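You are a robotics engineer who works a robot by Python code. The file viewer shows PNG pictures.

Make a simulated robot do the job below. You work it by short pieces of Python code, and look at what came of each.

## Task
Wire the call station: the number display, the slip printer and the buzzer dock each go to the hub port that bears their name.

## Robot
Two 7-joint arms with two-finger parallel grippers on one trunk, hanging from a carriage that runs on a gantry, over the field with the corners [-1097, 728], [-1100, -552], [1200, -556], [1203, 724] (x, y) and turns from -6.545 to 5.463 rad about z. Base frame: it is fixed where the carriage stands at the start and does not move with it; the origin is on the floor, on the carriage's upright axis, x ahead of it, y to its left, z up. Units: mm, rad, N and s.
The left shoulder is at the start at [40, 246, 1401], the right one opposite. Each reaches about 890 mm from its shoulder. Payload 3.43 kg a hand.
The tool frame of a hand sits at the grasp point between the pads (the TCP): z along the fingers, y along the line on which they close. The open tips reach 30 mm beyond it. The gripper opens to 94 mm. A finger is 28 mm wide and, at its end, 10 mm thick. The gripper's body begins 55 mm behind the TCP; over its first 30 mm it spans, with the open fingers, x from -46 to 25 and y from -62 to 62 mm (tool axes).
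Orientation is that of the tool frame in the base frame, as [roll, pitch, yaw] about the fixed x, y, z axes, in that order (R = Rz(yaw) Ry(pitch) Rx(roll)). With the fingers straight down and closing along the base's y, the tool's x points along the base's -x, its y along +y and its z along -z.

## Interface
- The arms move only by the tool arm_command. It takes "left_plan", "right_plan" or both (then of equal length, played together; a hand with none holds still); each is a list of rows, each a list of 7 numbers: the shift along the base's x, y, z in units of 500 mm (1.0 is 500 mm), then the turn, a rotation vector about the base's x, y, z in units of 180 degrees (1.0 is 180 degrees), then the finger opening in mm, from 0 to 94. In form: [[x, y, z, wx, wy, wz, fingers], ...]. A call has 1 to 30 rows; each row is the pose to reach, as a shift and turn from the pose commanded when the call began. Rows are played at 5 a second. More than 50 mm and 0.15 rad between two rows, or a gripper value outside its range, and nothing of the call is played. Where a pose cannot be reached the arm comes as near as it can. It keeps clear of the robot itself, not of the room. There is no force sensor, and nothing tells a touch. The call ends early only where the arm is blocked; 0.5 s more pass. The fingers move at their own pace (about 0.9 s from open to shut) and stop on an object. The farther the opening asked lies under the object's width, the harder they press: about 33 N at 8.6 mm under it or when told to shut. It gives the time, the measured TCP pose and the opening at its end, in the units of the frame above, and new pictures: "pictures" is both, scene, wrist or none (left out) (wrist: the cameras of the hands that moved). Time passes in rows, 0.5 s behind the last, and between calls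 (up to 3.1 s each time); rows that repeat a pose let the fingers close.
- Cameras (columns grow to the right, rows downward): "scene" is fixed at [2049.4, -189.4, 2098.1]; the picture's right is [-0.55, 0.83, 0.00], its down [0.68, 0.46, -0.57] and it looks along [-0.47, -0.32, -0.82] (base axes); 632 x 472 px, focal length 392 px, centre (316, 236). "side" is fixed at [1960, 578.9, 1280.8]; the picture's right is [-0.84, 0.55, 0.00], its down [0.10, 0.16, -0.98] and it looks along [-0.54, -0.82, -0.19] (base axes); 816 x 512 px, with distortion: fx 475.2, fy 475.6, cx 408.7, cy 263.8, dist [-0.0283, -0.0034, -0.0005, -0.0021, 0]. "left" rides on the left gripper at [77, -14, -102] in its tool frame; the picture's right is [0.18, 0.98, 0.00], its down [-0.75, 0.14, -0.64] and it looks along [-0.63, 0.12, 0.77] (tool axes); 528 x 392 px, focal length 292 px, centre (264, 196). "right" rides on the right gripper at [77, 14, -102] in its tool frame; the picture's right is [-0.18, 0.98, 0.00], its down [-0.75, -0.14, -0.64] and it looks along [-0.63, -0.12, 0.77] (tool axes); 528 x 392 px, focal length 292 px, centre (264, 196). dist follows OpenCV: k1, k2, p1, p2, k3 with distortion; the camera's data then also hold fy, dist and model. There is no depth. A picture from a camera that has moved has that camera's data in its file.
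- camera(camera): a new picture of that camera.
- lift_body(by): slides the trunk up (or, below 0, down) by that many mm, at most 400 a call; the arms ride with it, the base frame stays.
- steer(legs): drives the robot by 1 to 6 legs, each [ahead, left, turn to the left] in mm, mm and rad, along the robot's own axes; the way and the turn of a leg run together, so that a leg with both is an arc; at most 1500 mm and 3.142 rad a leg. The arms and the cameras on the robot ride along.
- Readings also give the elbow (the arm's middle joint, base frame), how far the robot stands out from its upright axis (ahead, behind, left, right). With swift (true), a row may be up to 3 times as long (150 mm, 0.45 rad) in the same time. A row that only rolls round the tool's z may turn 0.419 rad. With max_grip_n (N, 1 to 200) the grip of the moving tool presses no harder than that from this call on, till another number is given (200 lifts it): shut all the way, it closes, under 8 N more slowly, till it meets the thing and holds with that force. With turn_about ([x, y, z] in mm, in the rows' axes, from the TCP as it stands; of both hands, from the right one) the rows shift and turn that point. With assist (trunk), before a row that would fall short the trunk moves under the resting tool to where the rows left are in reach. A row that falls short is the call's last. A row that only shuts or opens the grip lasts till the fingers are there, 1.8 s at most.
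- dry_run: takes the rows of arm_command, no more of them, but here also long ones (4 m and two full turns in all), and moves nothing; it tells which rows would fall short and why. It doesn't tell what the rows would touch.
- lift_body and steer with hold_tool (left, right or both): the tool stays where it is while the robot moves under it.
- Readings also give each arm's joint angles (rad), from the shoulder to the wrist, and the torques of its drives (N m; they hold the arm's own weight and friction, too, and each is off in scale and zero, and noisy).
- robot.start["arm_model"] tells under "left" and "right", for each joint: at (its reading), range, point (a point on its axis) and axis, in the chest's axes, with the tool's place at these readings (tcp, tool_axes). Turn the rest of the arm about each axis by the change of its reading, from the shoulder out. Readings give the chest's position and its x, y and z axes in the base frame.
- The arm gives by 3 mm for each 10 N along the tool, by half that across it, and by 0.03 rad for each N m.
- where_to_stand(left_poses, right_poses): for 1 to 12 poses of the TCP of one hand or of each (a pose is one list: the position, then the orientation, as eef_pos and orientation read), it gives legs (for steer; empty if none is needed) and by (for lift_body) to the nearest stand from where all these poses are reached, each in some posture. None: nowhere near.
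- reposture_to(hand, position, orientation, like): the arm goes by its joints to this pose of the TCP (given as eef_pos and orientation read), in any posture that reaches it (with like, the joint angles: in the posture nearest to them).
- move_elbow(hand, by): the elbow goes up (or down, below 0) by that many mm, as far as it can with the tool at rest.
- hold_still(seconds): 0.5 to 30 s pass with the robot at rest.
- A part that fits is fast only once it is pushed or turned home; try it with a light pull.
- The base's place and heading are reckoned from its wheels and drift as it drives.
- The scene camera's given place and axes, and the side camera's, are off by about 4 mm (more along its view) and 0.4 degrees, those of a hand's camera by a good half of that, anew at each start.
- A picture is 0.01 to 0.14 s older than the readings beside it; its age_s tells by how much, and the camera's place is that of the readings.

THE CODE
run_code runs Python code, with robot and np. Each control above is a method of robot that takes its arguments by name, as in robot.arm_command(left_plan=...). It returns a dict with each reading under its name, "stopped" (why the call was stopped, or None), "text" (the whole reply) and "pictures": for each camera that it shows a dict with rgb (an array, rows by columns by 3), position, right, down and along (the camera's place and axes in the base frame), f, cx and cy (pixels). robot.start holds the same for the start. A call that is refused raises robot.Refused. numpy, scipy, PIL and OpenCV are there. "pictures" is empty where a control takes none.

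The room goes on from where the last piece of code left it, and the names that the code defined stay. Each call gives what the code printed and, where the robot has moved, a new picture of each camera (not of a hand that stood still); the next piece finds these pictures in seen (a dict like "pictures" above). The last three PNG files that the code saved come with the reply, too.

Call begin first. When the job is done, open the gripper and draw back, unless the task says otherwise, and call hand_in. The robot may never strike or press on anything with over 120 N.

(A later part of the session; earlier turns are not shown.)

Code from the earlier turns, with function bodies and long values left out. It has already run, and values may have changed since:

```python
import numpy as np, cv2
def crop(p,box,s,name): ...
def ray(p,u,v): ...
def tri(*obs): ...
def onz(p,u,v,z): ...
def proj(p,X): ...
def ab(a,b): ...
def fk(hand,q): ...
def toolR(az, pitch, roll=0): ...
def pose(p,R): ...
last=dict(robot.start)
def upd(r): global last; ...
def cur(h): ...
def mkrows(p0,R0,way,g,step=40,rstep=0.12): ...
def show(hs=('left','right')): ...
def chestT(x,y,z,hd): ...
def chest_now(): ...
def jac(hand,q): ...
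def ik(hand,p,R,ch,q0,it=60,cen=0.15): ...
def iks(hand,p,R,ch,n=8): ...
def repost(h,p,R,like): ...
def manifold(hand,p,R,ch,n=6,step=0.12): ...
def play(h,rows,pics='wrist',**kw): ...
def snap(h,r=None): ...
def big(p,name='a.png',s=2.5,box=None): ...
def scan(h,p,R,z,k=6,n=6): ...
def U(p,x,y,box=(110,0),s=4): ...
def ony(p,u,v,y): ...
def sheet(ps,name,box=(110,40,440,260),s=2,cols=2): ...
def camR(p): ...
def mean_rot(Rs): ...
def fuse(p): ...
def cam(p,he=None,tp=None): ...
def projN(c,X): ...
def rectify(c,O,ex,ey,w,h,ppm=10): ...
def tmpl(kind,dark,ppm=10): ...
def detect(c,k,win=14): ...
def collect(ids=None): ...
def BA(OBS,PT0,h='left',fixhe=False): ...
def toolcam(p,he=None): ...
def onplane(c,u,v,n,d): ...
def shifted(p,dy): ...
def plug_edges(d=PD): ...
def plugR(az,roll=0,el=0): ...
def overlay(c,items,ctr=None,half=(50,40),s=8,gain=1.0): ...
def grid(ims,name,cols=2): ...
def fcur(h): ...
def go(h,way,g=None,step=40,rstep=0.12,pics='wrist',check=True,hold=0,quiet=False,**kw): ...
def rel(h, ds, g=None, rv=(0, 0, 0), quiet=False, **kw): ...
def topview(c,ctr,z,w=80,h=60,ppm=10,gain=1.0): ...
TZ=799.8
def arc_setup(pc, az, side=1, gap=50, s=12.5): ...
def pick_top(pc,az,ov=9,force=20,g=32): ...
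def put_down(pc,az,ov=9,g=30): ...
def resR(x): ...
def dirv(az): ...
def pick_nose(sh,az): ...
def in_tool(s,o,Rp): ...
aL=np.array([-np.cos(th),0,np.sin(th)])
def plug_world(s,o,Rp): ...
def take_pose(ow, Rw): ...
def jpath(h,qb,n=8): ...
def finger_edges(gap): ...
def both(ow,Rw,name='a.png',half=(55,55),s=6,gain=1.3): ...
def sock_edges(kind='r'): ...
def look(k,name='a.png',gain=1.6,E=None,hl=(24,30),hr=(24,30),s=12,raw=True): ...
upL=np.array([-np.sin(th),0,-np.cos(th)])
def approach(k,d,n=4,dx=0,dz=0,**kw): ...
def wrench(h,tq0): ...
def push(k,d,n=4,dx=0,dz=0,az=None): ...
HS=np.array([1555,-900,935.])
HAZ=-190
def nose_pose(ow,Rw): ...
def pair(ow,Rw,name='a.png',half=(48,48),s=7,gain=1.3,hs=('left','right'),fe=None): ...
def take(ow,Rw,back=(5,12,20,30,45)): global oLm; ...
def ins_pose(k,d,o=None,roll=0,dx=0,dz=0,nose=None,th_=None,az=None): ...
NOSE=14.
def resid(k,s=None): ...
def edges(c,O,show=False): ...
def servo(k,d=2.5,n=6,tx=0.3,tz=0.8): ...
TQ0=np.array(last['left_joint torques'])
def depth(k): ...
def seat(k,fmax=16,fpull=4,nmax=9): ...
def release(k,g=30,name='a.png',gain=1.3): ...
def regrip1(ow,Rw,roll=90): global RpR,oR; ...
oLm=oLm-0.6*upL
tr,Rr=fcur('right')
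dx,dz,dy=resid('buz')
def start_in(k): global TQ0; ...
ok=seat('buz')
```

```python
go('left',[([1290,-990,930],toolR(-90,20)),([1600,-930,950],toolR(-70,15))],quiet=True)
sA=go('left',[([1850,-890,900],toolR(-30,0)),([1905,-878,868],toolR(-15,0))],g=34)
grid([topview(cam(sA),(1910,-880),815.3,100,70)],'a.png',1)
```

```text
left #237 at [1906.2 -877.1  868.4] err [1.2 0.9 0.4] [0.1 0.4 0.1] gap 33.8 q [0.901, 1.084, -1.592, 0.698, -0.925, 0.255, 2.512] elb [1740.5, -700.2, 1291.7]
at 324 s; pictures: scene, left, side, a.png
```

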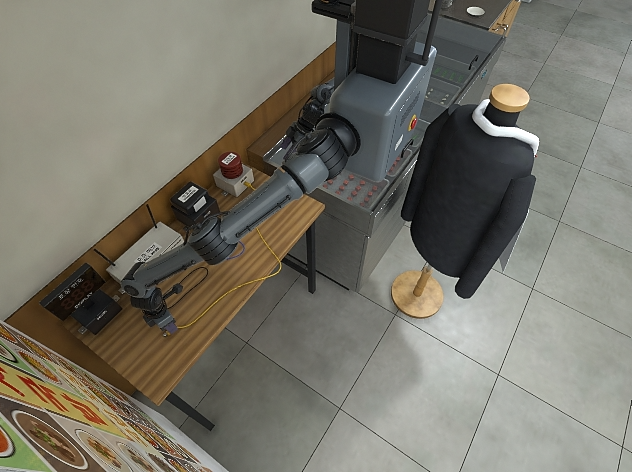

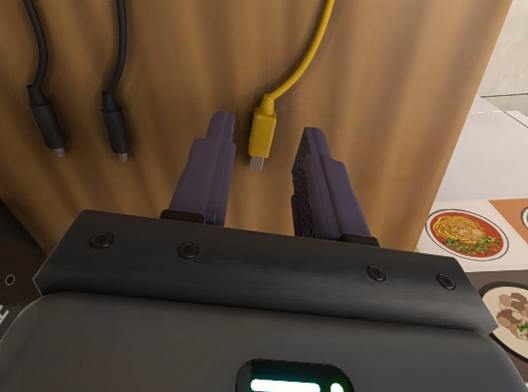

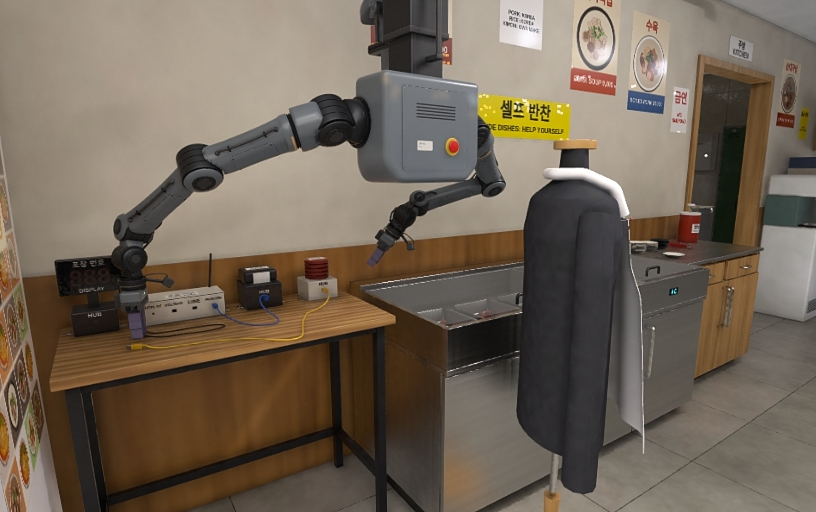

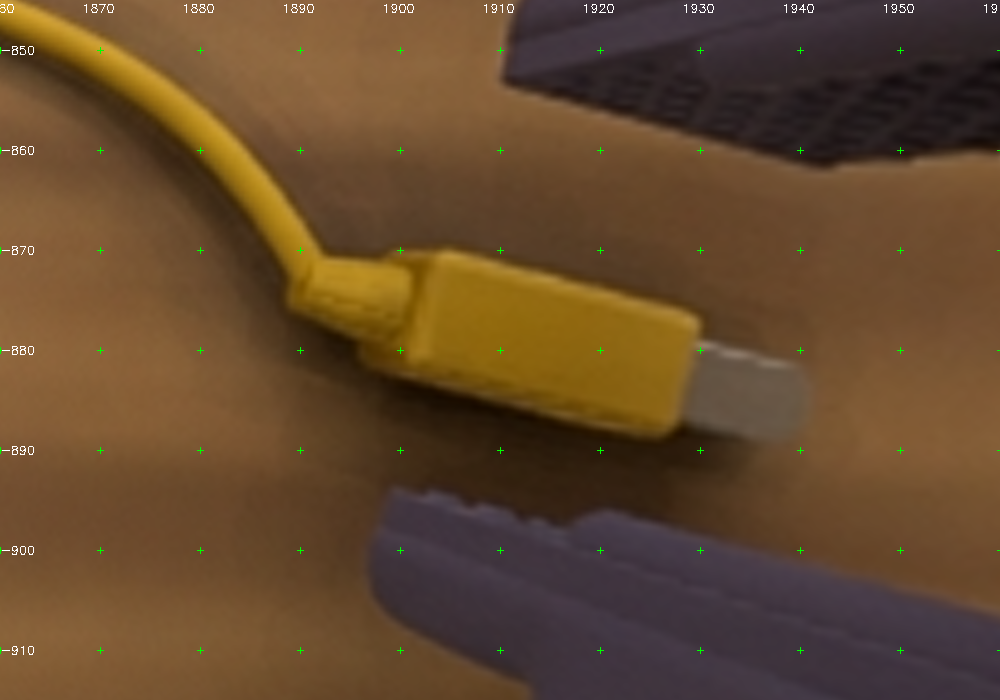

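```python
sh=np.array([1928.8,-882.8,TZ+7.85]);az=-15
a=pick_top(sh-16.5*dirv(az),az,ov=10,force=30,g=30)
assert 10.5<last['left_finger_gap']<13.5
o1L,R1L=in_tool(a[0],sh,plugR(az,90));print(o1L.round(1));o1L[1]=0.2;R1L=np.round(R1L)
go('left',[([1900,-930,900],toolR(-45,0)),([1800,-965,925],toolR(-110,0))],step=25)
sL=go('left',[([1680,-945,950],toolR(-160,0)),(HS-toolR(HAZ,0)@o1L,toolR(HAZ,0))],step=25)
go('right',[([1250,-910,975],toolR(-25,50)),([1380,-880,950],toolR(-12,75))],g=28)
ow,Rw=plug_world(sL,o1L,R1L);pN,RN=nose_pose(ow,Rw)
sR=go('right',[(pN-RN[:,2]*100,RN),(pN-RN[:,2]*40,RN)],g=28,step=30)
pair(ow,Rw,fe='left')
```

```text
left #239 at [1913.2 -878.7  834.8] err [ 0.3 -0.2  1.1] [-0.  -0.3 -0.4] gap 29.9 q [0.862, 0.902, -1.682, 0.387, -0.859, 0.403, 2.466] elb [1708.6, -733.7, 1250.9]
left #240 at [1913.  -878.8  834.7] gap 11.7 tq [13.5, 11.7, 2.3, -2.76, -0.1, -0.06, -0.04]
left #241 at [1912.8 -878.3  864.9] gap 11.7 tq [12.81, 11.88, 3.69, -1.42, -0.07, -0.02, 0.01]
[-16.    0.2  27.2]
left #242 at [1799.5 -964.7  924.2] err [-0.5  0.3 -0.8] [ 0.  -0.3  0.2] gap 11.7 q [1.307, 1.073, -1.962, 1.115, -0.951, 0.14, 1.267] elb [1741.3, -733.7, 1351.8]
left #243 at [1572.1 -902.6  961.9] err [ 1.3  0.  -0.3] [ 0.3 -0.1  0.1] gap 11.7 q [1.484, 1.084, -2.084, 1.923, -1.026, -0.23, 0.539] elb [1744.0, -733.5, 1380.8]
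right #244 at [1379.1 -876.9  950.3] err [-0.9  3.1  0.3] [-0.1 -0.1 -0. ] gap 27.7 q [0.51, 0.394, -1.555, 1.616, 0.093, -0.017, 0.565] elb [864.3, -775.4, 1128.0]
right #245 at [1486.9 -889.1  933.4] err [ 0.9 -1.5 -1.2] [ 0.3  0.  -0.2] gap 27.7 q [0.464, 0.003, -1.534, 1.052, 0.202, 0.401, 0.562] elb [995.8, -757.9, 1106.2]
at 339 s; pictures: scene, right, left, side, a.png
```

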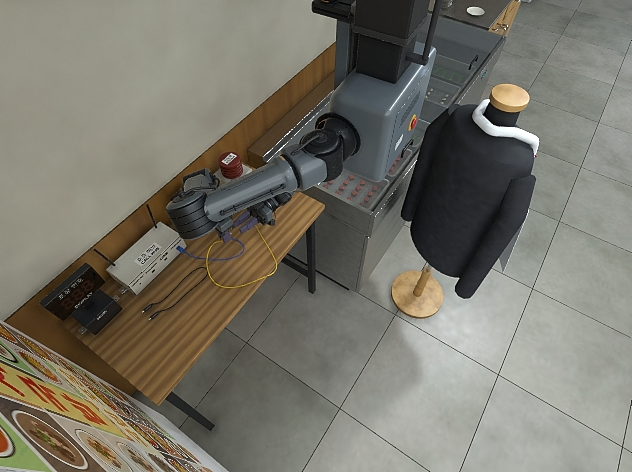

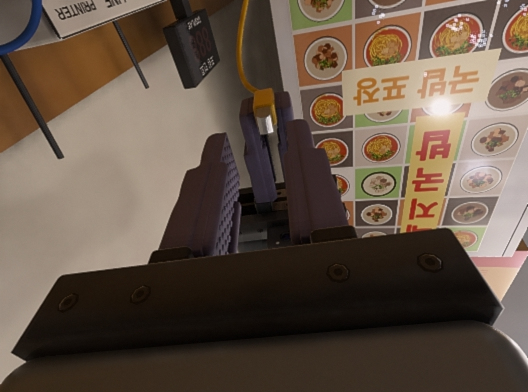

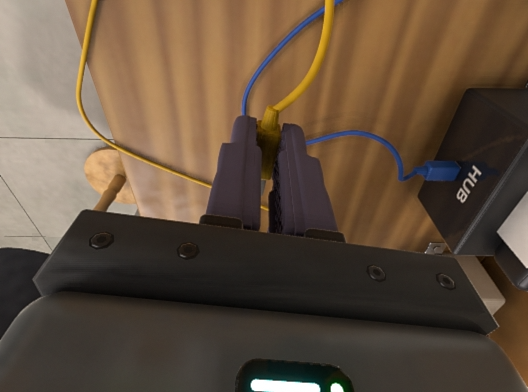

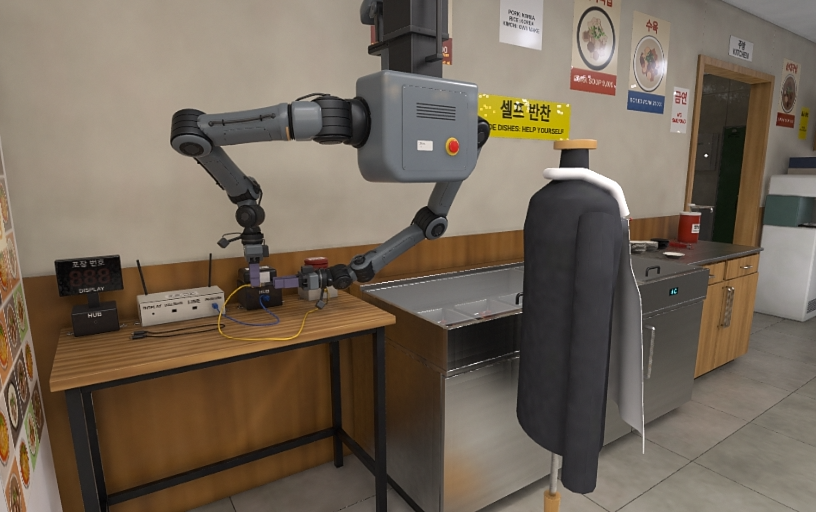

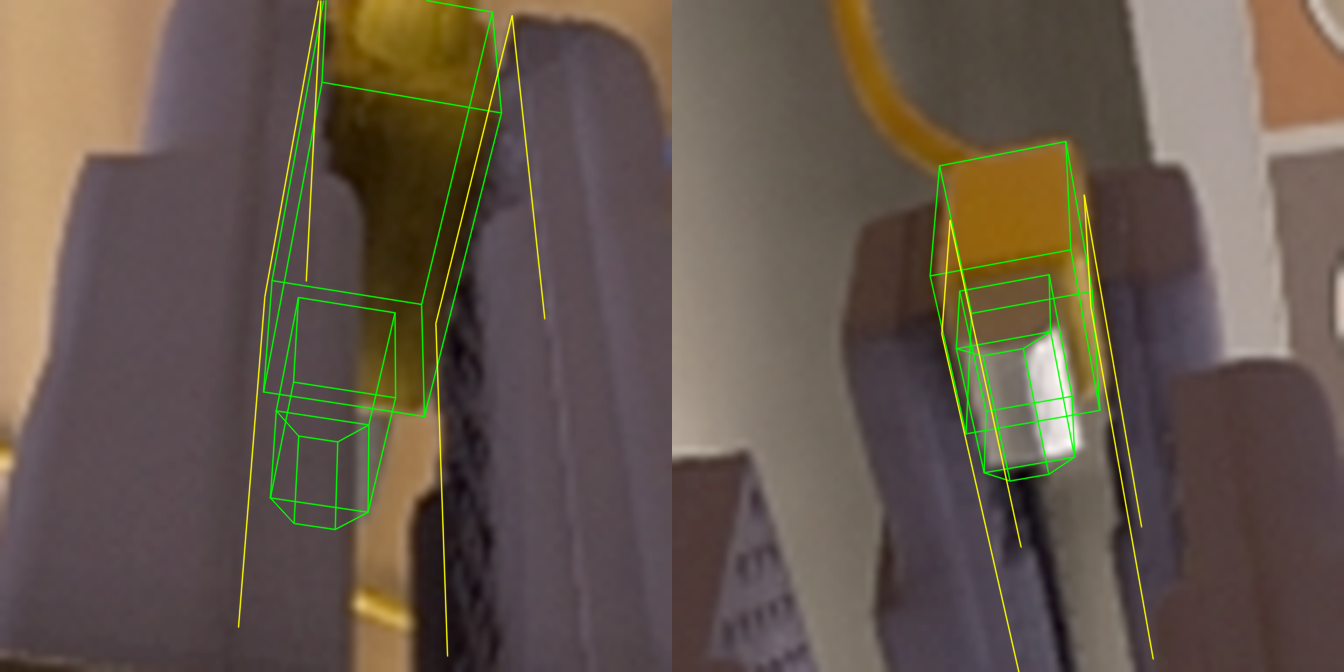

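```python
ow,Rw,RT=regrip1(ow+RN[:,1]*0.5+[0,0,-0.4],Rw,roll=-90)
```

```text
right #250 at [1525.7 -893.9  934.6] err [-0.1  0.2  0.3] [ 0.2  0.1 -0.2] gap 27.7 q [0.473, -0.133, -1.515, 0.885, 0.183, 0.433, 0.559] elb [1041.8, -757.8, 1115.5]
[ 0.2 -0.  31.2]
right #251 at [1525.6 -893.9  934.2] gap 6.9 tq [12.5, -13.22, 5.11, 8.41, 1.18, 0.76, -0.01]
right #254 at [1526.1 -895.   935.9] err [ 1.1 -1.   1.6] [-0.3 -0.  -0.1] gap 6.9 q [0.651, -0.201, -2.012, 0.78, 0.639, 0.297, -0.506] elb [1065.7, -788.4, 1141.7]
left #256 at [1589.5 -905.   970.2] err [-0.1  1.6 -1.2] [-0.3 -0.  -0.2] gap 33.9 q [1.47, 1.21, -2.058, 1.772, -0.909, 0.19, 0.278] elb [1760.9, -698.3, 1383.5]
at 350 s; pictures: scene, right, left, side, a.png
```

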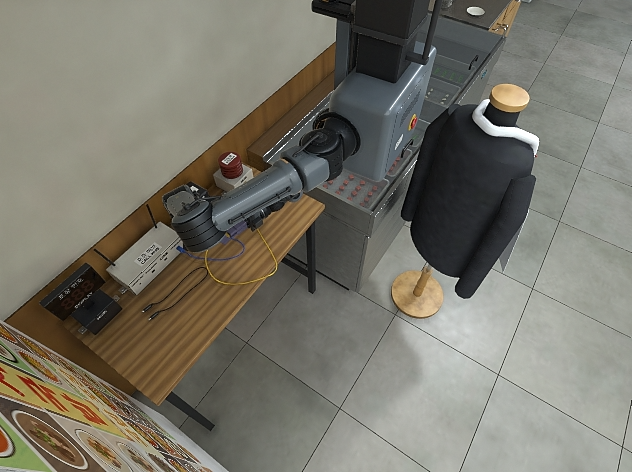

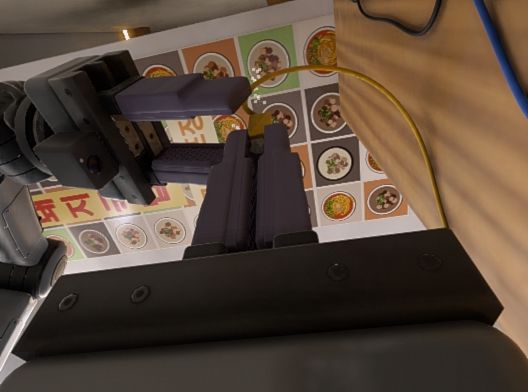

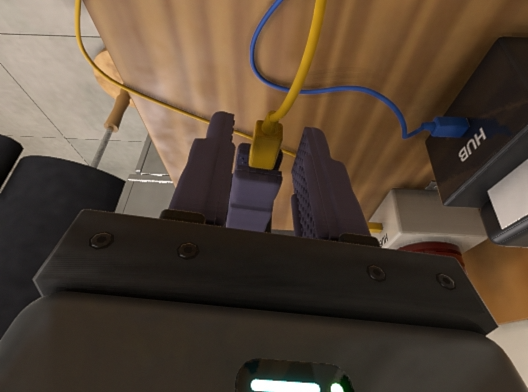

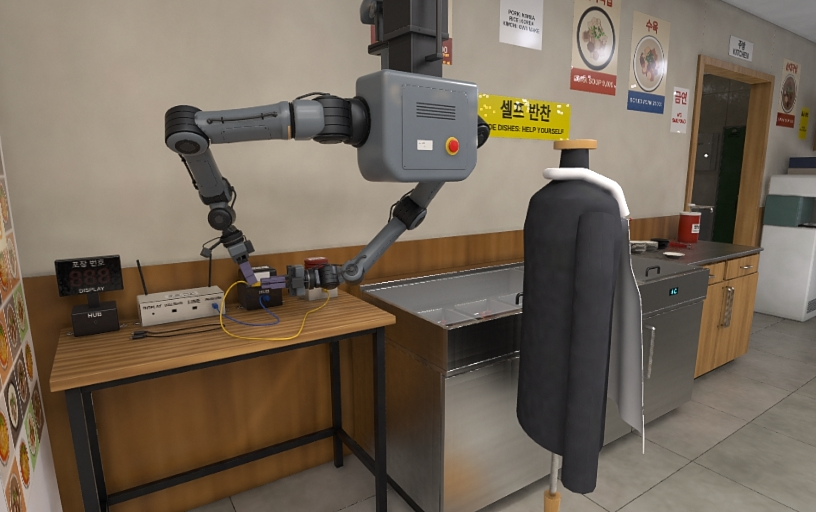

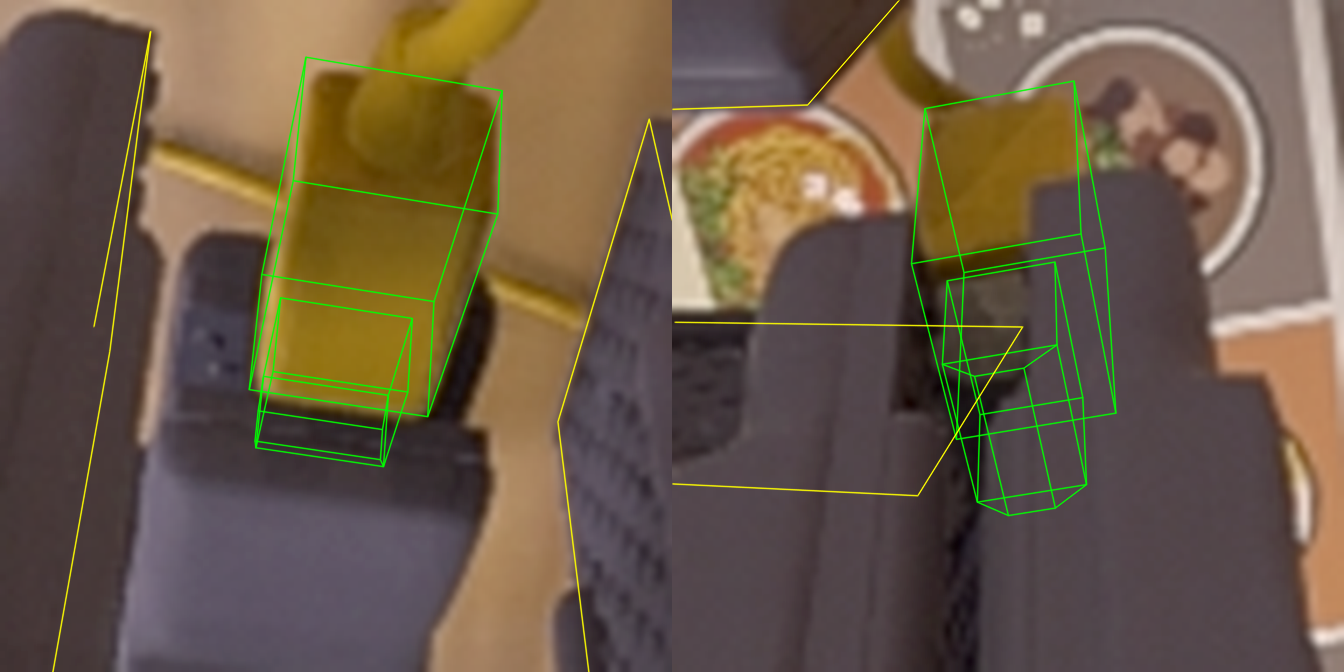

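```python
take(ow+RT[:,1]*0.2,Rw)
```

```text
left #260 at [1583.  -904.9  954. ] err [0.1 0.6 1.3] [ 0.2 -0.1  0.2] gap 33.9 q [1.429, 1.175, -2.059, 1.744, -0.874, 0.182, 0.29] elb [1760.8, -704.3, 1372.7]
plug in left [-18.7   0.6  26.2] want [-19.1   0.   24.9]
[-20.   -0.3  24.2]
left #262 at [1583.6 -906.1  951.7] gap 13.8 tq [12.92, 1.87, 7.79, 2.69, 0.17, 0.36, -0.05]
oLm [-20.1   0.3  24.2]
at 357 s; pictures: scene, right, left, side, a.png
```

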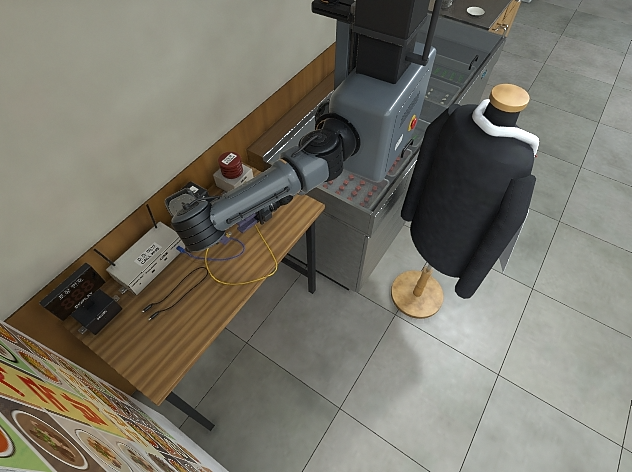

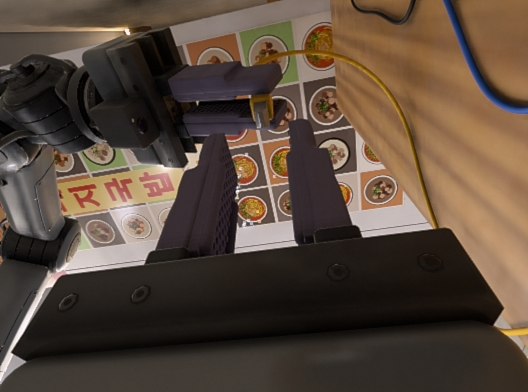

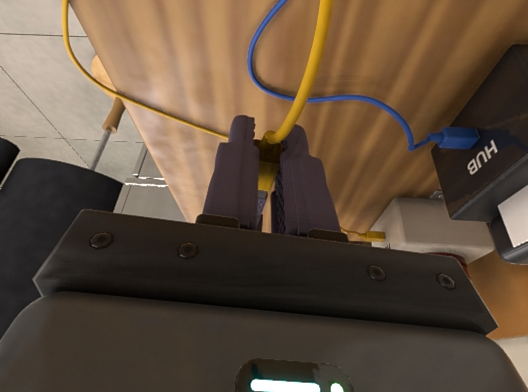

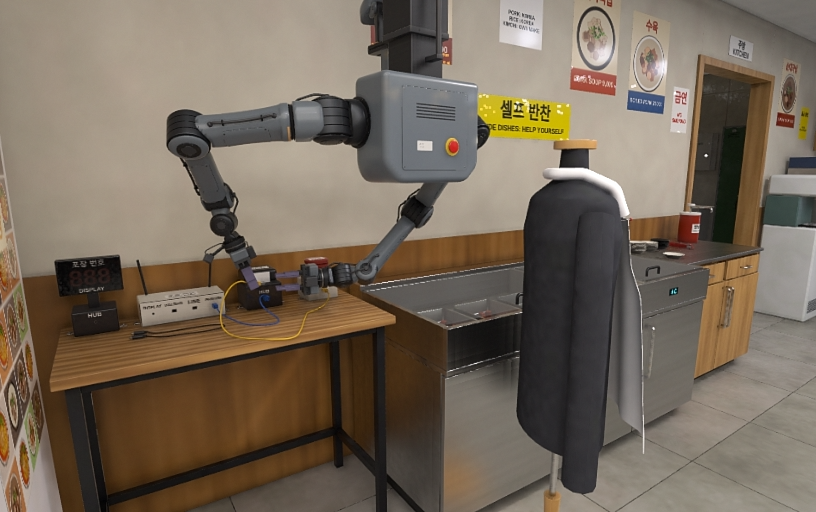

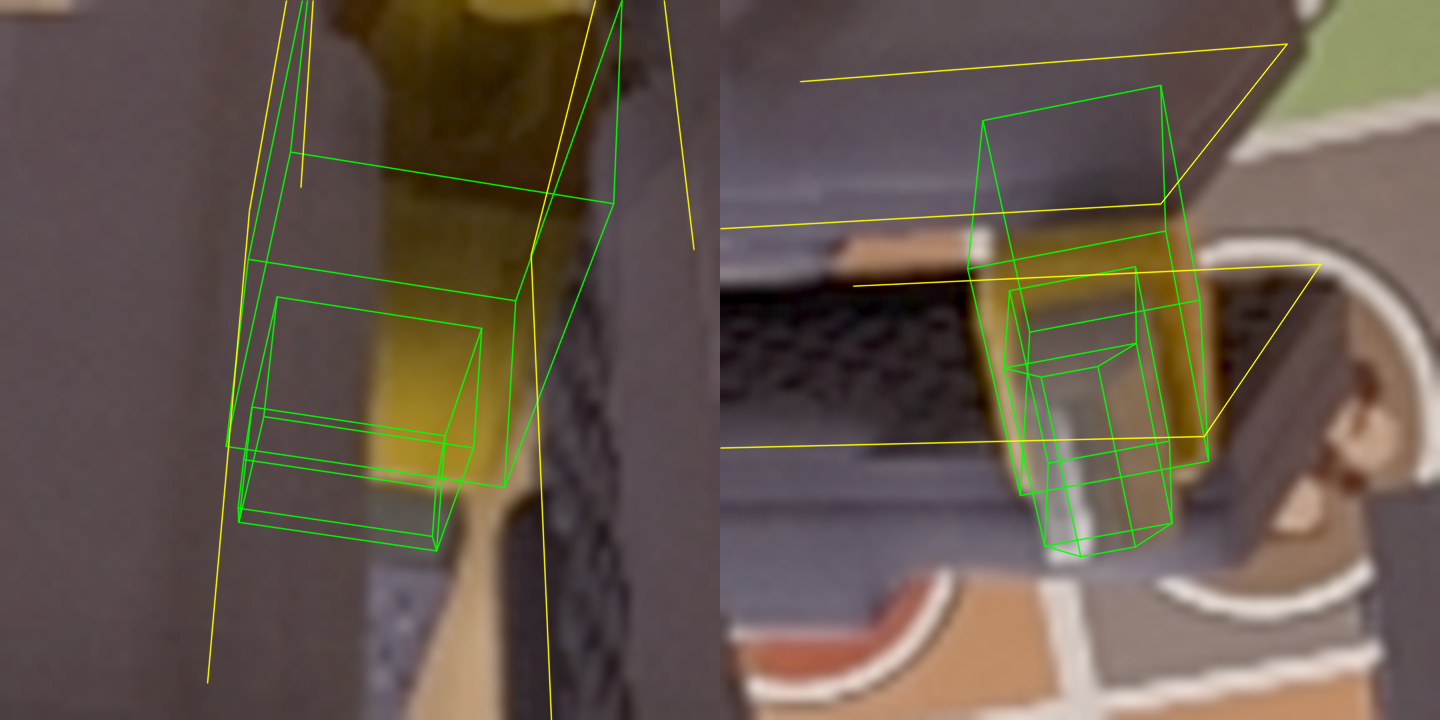

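```python
oLm=oLm+1.3*aL
tr,Rr=fcur('right')
go('right',[(tr-Rr[:,2]*50,Rr),([1420,-915,960],toolR(-20,58))],g=70,rstep=0.14)
go('left',[([1700,-915,940],toolR(-150,20)),([1850,-960,915],toolR(-90,20))],step=25,quiet=True)
sL=go('left',[([1795,-990,875],toolR(-90,20)),ins_pose('hB',20)],step=20)
resid('hB');look('hB',gain=1.2)
```

```text
right #268 at [1419.  -915.4  958.9] err [-1.  -0.4 -1.1] [ 0.  -0.   0.2] gap 69.7 q [0.635, 0.248, -1.524, 1.607, -0.089, -0.471, 0.764] elb [917.4, -811.0, 1139.5]
left #270 at [ 1790.9 -1019.6   858.6] err [0.3 0.1 1.8] [-0.1 -0.1 -0. ] gap 13.7 q [1.086, 1.03, -1.925, 1.044, -0.419, 0.112, 1.658] elb [1732.5, -729.3, 1304.2]
socket seen off by [0.11 0.61]  nose rel seen socket: dx 0.30 dz 1.32, 20.1 before face
shoulder rel socket [ 0.46 34.06  1.9 ] axis [-0.004 -1.     0.002] wide [ 1.    -0.004  0.001]
at 365 s; pictures: scene, right, left, side, a.png
```

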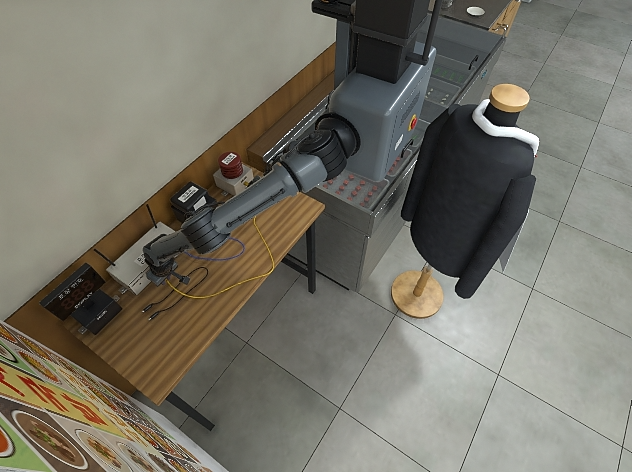

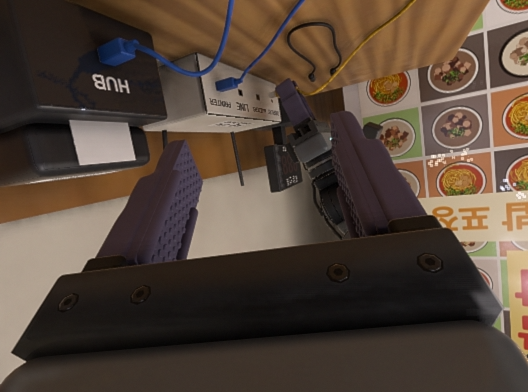

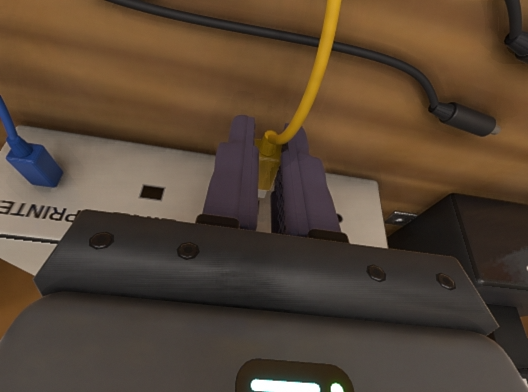

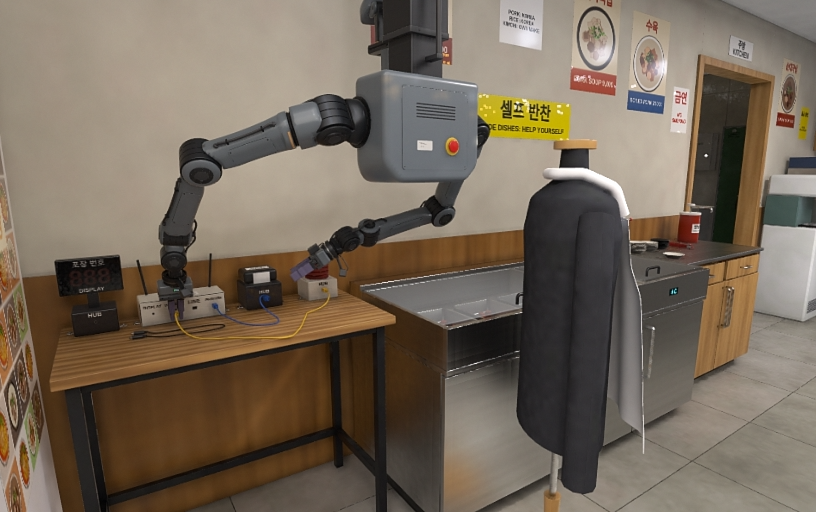

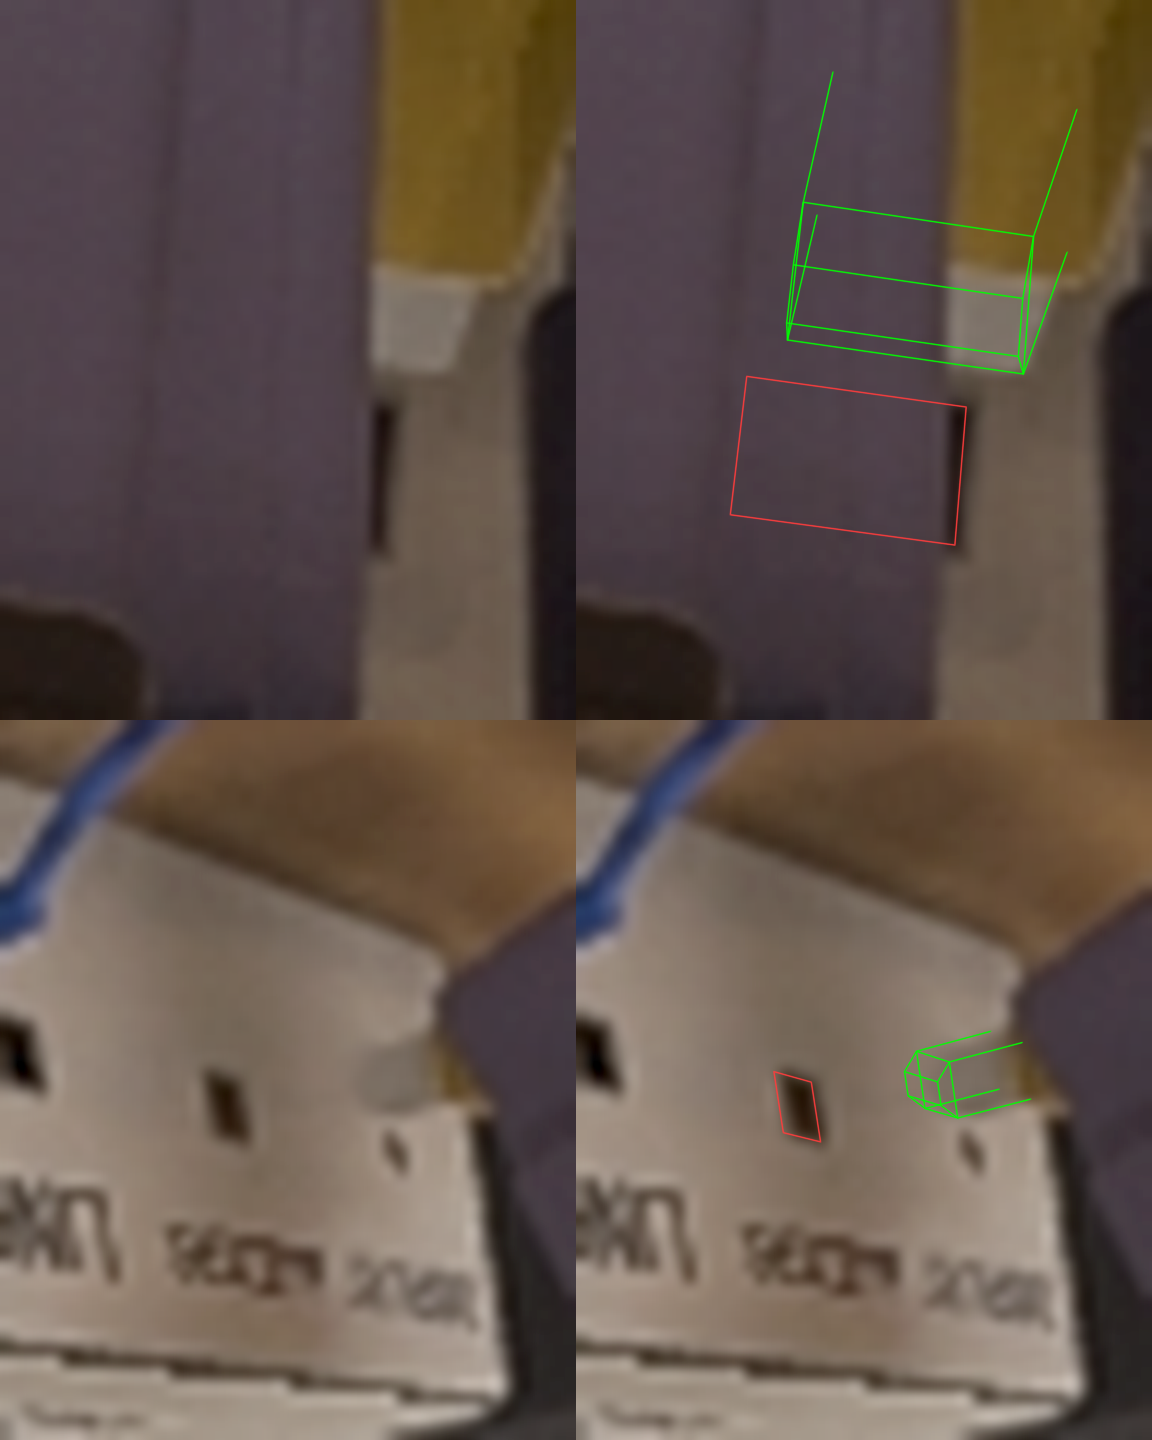

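```python
k='hB'
dx,dz,dy=resid(k)
rel('left',[np.array([-dx,-(dy-7),-dz])*f for f in(.3,.6,1,1)],quiet=True);dx,dz,dy=resid(k)
rel('left',[np.array([-dx*.7,-(dy-3),-dz*.6])*f for f in(.5,1,1)],quiet=True)
print(servo(k,tx=0.45,n=4))
print(start_in(k));look(k,gain=1.2)
```

```text
socket seen off by [0.11 0.61]  nose rel seen socket: dx 0.30 dz 1.32, 20.1 before face
socket seen off by [-0.04  0.16]  nose rel seen socket: dx -0.32 dz 0.22, 8.0 before face
socket seen off by [-0.24 -0.29]  nose rel seen socket: dx -0.04 dz -0.81, 2.9 before face
socket seen off by [ 0.06 -0.44]  nose rel seen socket: dx -0.10 dz 0.91, 4.0 before face
socket seen off by [0.01 0.11]  nose rel seen socket: dx 0.64 dz -0.32, 2.6 before face
socket seen off by [-0.29  0.16]  nose rel seen socket: dx 0.64 dz -0.42, 2.4 before face
socket seen off by [-0.39  0.11]  nose rel seen socket: dx 0.12 dz -0.07, 2.0 before face
False
#278 shoulder rel socket [-0.5 13.4 -0.7] F [ 0.1 -0.5 -0.4] gap 13.7
#279 shoulder rel socket [ 0.4 11.1 -0.6] F [-0.6  0.   1. ] gap 13.7
#280 shoulder rel socket [-0.1  9.1 -0.8] F [-0.1 -1.9  1.6] gap 13.7
#281 shoulder rel socket [0.3 8.  0. ] F [-0.4 -4.2 -0.1] gap 13.7
True
shoulder rel socket [0.33 7.97 0.01] axis [-0.002 -1.     0.001] wide [ 1.    -0.002  0.002]
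at 372 s; pictures: scene, left, side, a.png
```

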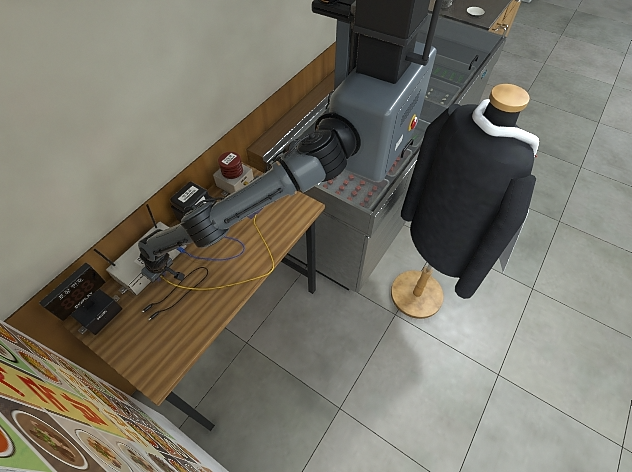

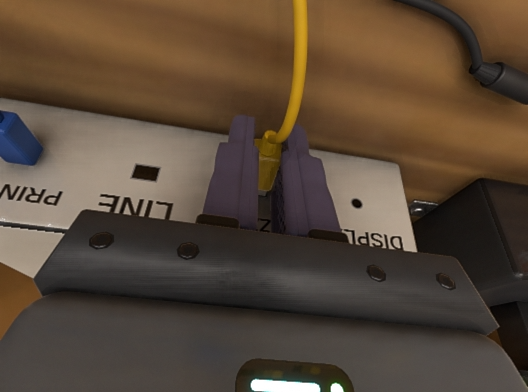

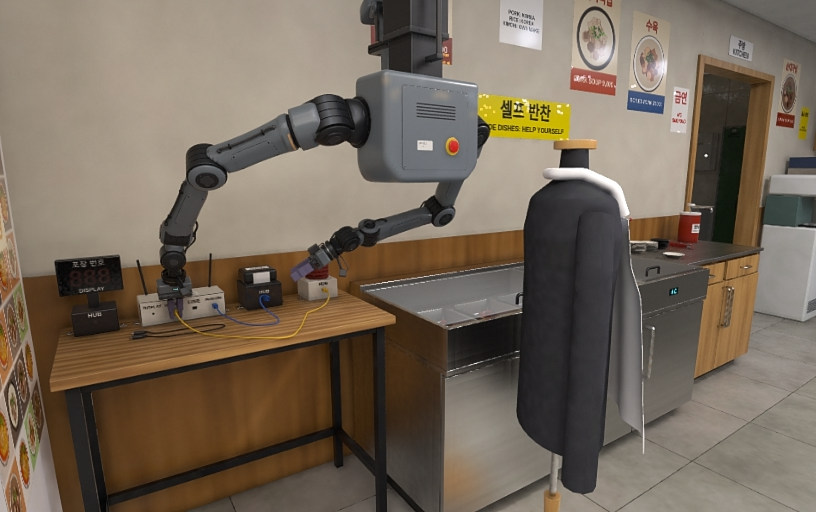

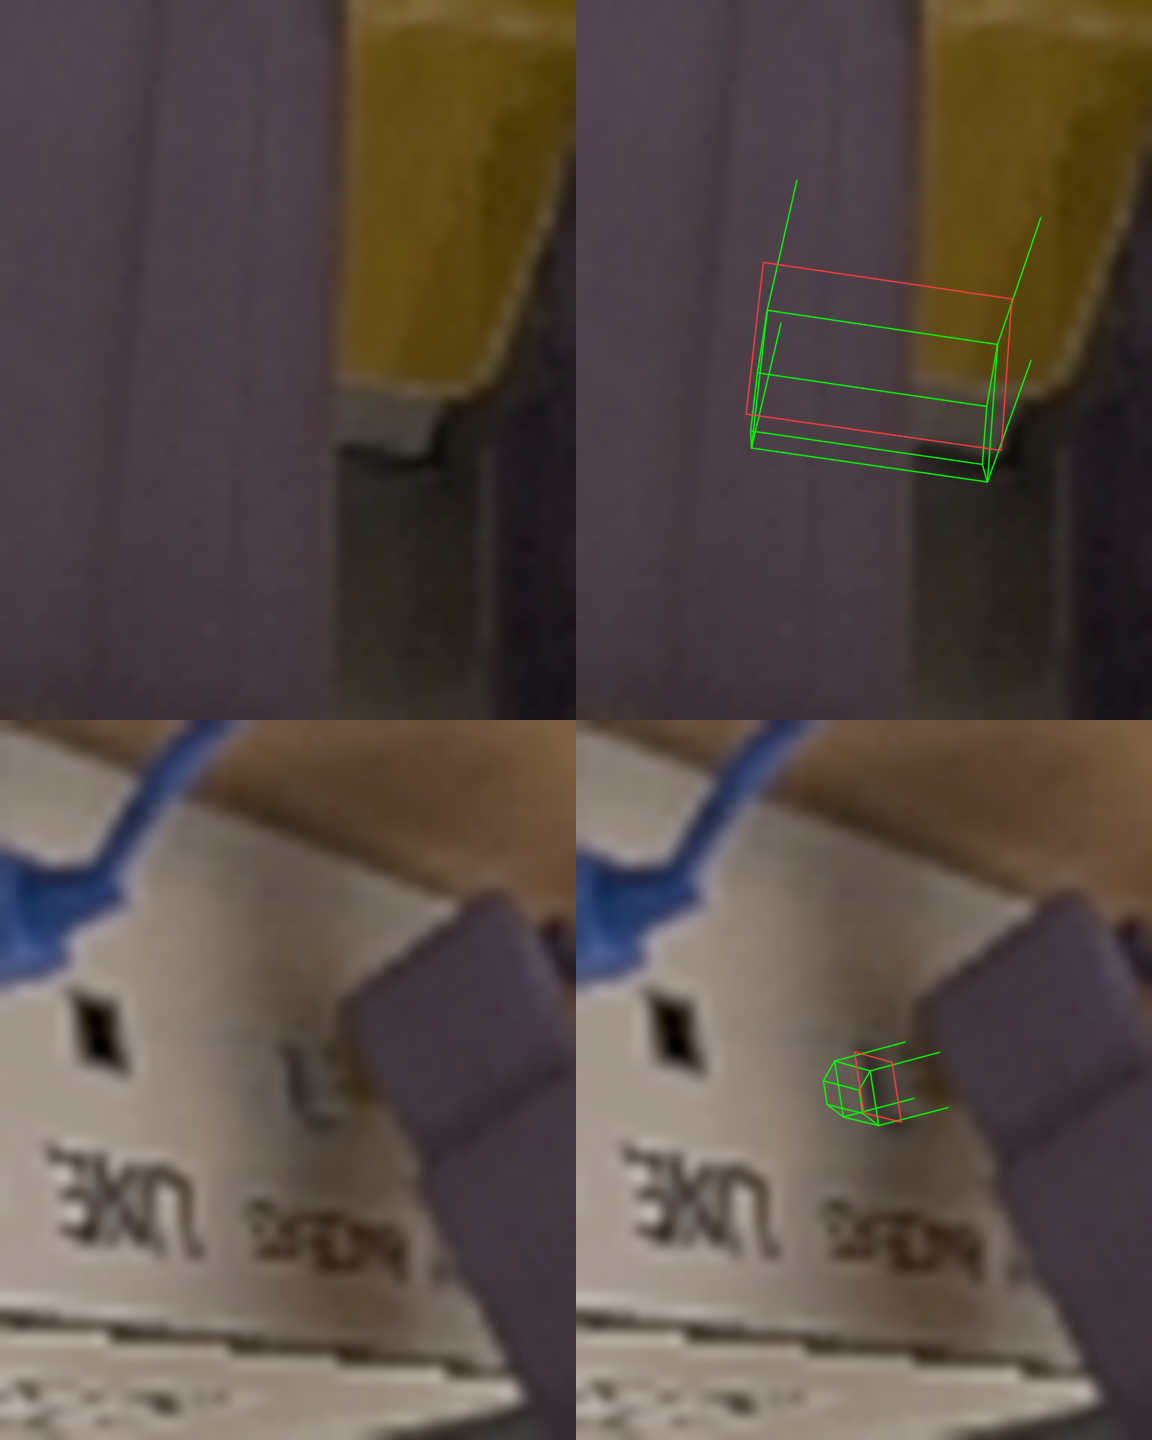

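```python
ok=seat('hB')
if ok:
    if wrench('left',TQ0)[1]>0: push('hB',2,n=2)
    release('hB')
```

```text
#283 shoulder rel socket [-0.5  5.7 -0.8] F [-1.1 -4.1 -0.3] gap 13.7
#284 shoulder rel socket [ 0.6  5.1 -0.3] F [-0.7 -6.7 -1.1] gap 13.7
#285 shoulder rel socket [-0.1  3.  -0.3] F [-0.4 -8.  -1.3] gap 13.7
#286 shoulder rel socket [ 0.5 -0.3 -0.5] F [ 0.1 -8.8 -2.5] gap 13.7
#287 shoulder rel socket [ 0.1 -1.4 -0.1] F [  0.2 -10.   -2.7] gap 13.7
#288 shoulder rel socket [ 0.1 -1.6 -0.2] F [  0.8 -11.3  -2.6] gap 13.7
#289 shoulder rel socket [ 0.  -2.   0.1] F [  4.2 -20.1  -9.5] gap 13.7
#290 shoulder rel socket [-0.  -1.7 -0.5] F [  1.9 -14.2  -5.6] gap 13.7
#291 shoulder rel socket [ 0.4 -1.   0.1] F [  2.1 -10.4  -4.6] gap 13.7
#292 shoulder rel socket [ 0.5 -0.9 -0.7] F [-0.2 -5.3 -1.9] gap 13.7
#293 shoulder rel socket [ 0.8 -1.  -0.5] F [-0.6 -2.1  1.7] gap 13.7
#294 shoulder rel socket [ 0.3 -0.6 -0.7] F [-1.9  0.3  1.2] gap 13.7
#295 shoulder rel socket [-0.3 -0.6 -0.9] F [-2.5  3.3  3. ] gap 13.7
#296 shoulder rel socket [-0.1 -0.1 -0.9] F [-3.7  5.4  5. ] gap 13.7
moved under pull 1.9
#297 shoulder rel socket [ 0.9 -2.  -0.1] F [  2.2 -14.3  -3.4] gap 13.7
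#298 shoulder rel socket [ 0.9 -0.2 -0.8] F [-2.7  0.3  4.8] gap 13.7
#299 shoulder rel socket [ 0.4 -1.  -0.2] F [-0.  -3.7 -0.3] gap 13.7
left #301 at [ 1790.4 -1042.5   895.6] gap 30.2 tq [15.46, 5.88, 6.83, -0.66, 0.64, 0.0, -0.05]
at 388 s; pictures: scene, left, side, a.png
```

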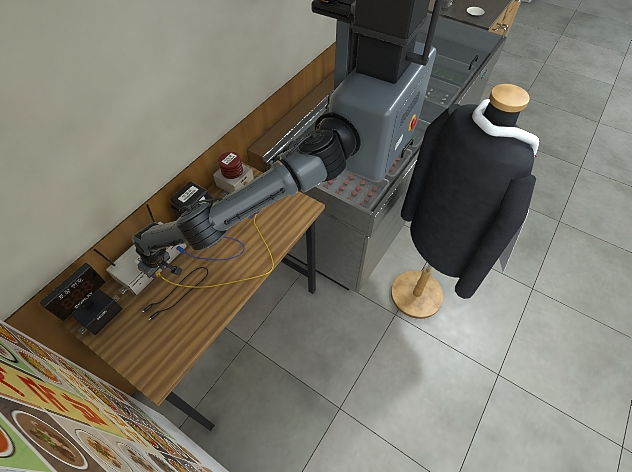

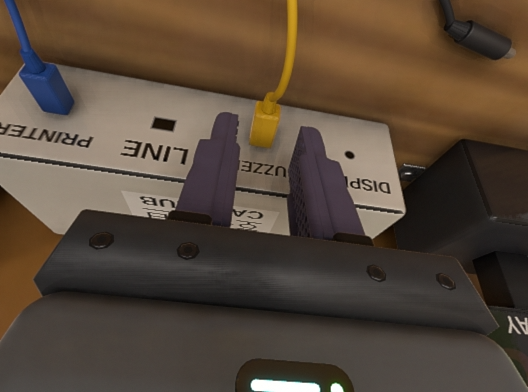

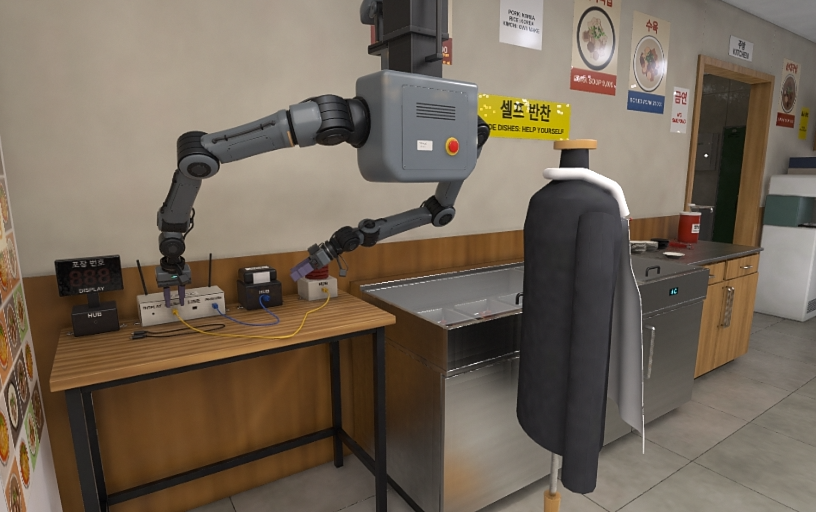

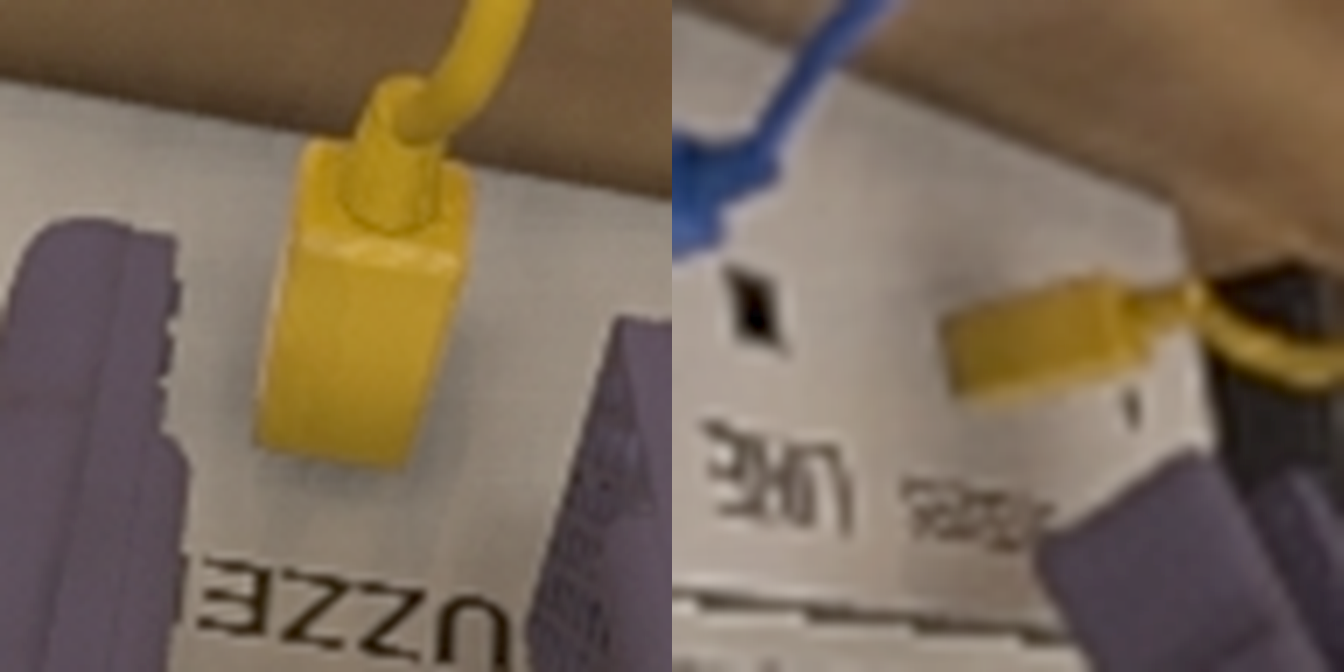

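```python
c,C=chest_now()
for z in(1250,):
  for nm,h,p,R in[('blk2','left',[1895,-975,831],toolR(-5,15)),('blk1','left',[1890,-1013,831],toolR(-5,15)),('disp40','left',[2001,-1058,858],toolR(-90,15,40)),('disp30','left',[2004,-1058,860],toolR(-90,15,30)),('hD','left',[1853,-1058,862],toolR(-90,15,0))]:
    print(z,nm);scan(h,p,R,z,k=4,n=8)
```

```text
1250 blk2
   [ 0.36  0.44  0.49  1.22  0.07 -1.57  0.73] 0.44 [1615. -694.  979.]
   [ 0.43  0.63  0.47  1.01 -1.1  -1.43  1.83] 0.36 [1668. -696. 1022.]
   [ 1.2   0.18  1.55  0.98  1.17 -0.27 -1.21] 0.29 [1562. -873. 1132.]
   [ 1.74  0.42  2.53  1.2   0.35  0.35 -2.05] 0.04 [1624. -864. 1276.]
1250 blk1
   [ 0.47  0.46  0.39  1.08  0.15 -1.53  0.71] 0.48 [1619. -724.  997.]
   [ 0.78  0.34  0.54  0.78  1.17 -1.19 -0.38] 0.3 [1591. -806. 1046.]
   [ 1.23  0.23  1.55  0.79  1.16 -0.19 -1.09] 0.31 [1577. -870. 1142.]
   [ 1.68  0.41  2.55  1.06  0.37  0.44 -1.97] 0.02 [1619. -868. 1259.]
1250 disp40
   [ 0.58  0.53  0.34  0.82  0.27 -0.91 -0.95] 0.79 [1641. -743. 1027.]
   [ 0.89  0.32  0.96  0.72  0.64 -0.54 -1.89] 0.68 [1596. -820. 1067.]
   [ 1.21  0.29  1.7   0.75  0.56 -0.11 -2.65] 0.35 [1594. -860. 1136.]
   [ 1.5   0.89 -2.47  0.75 -0.56 -0.11  1.6 ] 0.1 [1714. -782. 1210.]
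1250 disp30
   [ 0.67  0.58  0.41  0.72  0.1  -1.02 -0.89] 0.68 [1656. -755. 1051.]
   [ 0.97  0.44  0.9   0.54  0.67 -0.69 -1.82] 0.5 [1632. -817. 1098.]
   [ 1.06  0.93 -1.07  0.46 -0.77 -0.4   0.68] 0.42 [1717. -759. 1154.]
   [ 1.49  0.87 -2.52  0.62 -0.52  0.19  1.63] 0.05 [1710. -786. 1206.]
1250 hD
   [ 0.62  0.31  0.72  1.11 -0.07 -1.59 -0.77] 0.42 [1586. -767. 1006.]
   [ 0.84  0.31  0.67  0.85  1.09 -1.43 -1.87] 0.37 [1586. -819. 1058.]
   [ 1.25  0.29  1.43  0.7   1.32 -0.6  -2.52] 0.15 [1596. -865. 1153.]
   [ 1.74  1.   -2.52  1.04 -0.6   0.42  1.78] 0.05 [1735. -756. 1259.]
at 388 s; pictures: none, as the robot has not moved
```

```python
go('left',[([1800,-1000,940],toolR(-90,20)),([1850,-930,950],toolR(-70,25))],g=40)
go('right',[([1370,-930,975],toolR(-22,58))])
q,e,m,pts=ik('right',*fcur('right'),(c-[0,0,160],C),last['right_joint angles'],cen=0);print(q.round(2),e,m,pts[3].round())
q,e,m,pts=ik('left',*fcur('left'),(c-[0,0,160],C),last['left_joint angles'],cen=0);print(q.round(2),e,m,pts[3].round())
r=upd(robot.lift_body(by=-160,hold_tool='both'));show()
```

```text
left #303 at [1848.7 -929.8  947. ] err [-1.3  0.2 -3. ] [-0.3  0.1 -0. ] gap 39.6 q [1.148, 1.468, -1.857, 1.506, -0.44, -0.133, 1.864] elb [1784.5, -606.2, 1375.2]
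right #304 at [1371.  -931.4  975.7] err [ 1.  -1.4  0.7] [-0.1 -0.1  0. ] gap 69.7 q [0.649, 0.387, -1.496, 1.742, -0.105, -0.485, 0.798] elb [870.8, -816.3, 1150.9]
[ 0.83  0.4  -1.29  2.06 -0.56 -0.72  1.22] 3.2066222833445016e-13 0.4558222840079762 [ 870. -863. 1038.]
[ 1.42  1.68 -1.62  1.73 -0.95 -0.15  1.86] 2.1606336327424288e-13 0.5198242164947129 [1786. -545. 1249.]
left [1848.8, -930.7, 948.8] [-3.138, 0.441, 1.919] gap 39.6 q [1.431, 1.681, -1.642, 1.731, -0.939, -0.15, 1.859] elb [1784.9, -545.6, 1250.0]
right [1370.1, -931.3, 976.4] [-3.138, 1.013, 2.76] gap 69.7 q [0.843, 0.401, -1.302, 2.059, -0.548, -0.721, 1.222] elb [868.0, -865.4, 1045.9]
t 393.2 base [1197.0, -552.2, -1.502] chest [1197.8, -552.4, 1252.0] out [454.0, 94.0, 668.0, 419.0] [-402.0, 379.0]
at 393 s; pictures: scene, right, left, side
```

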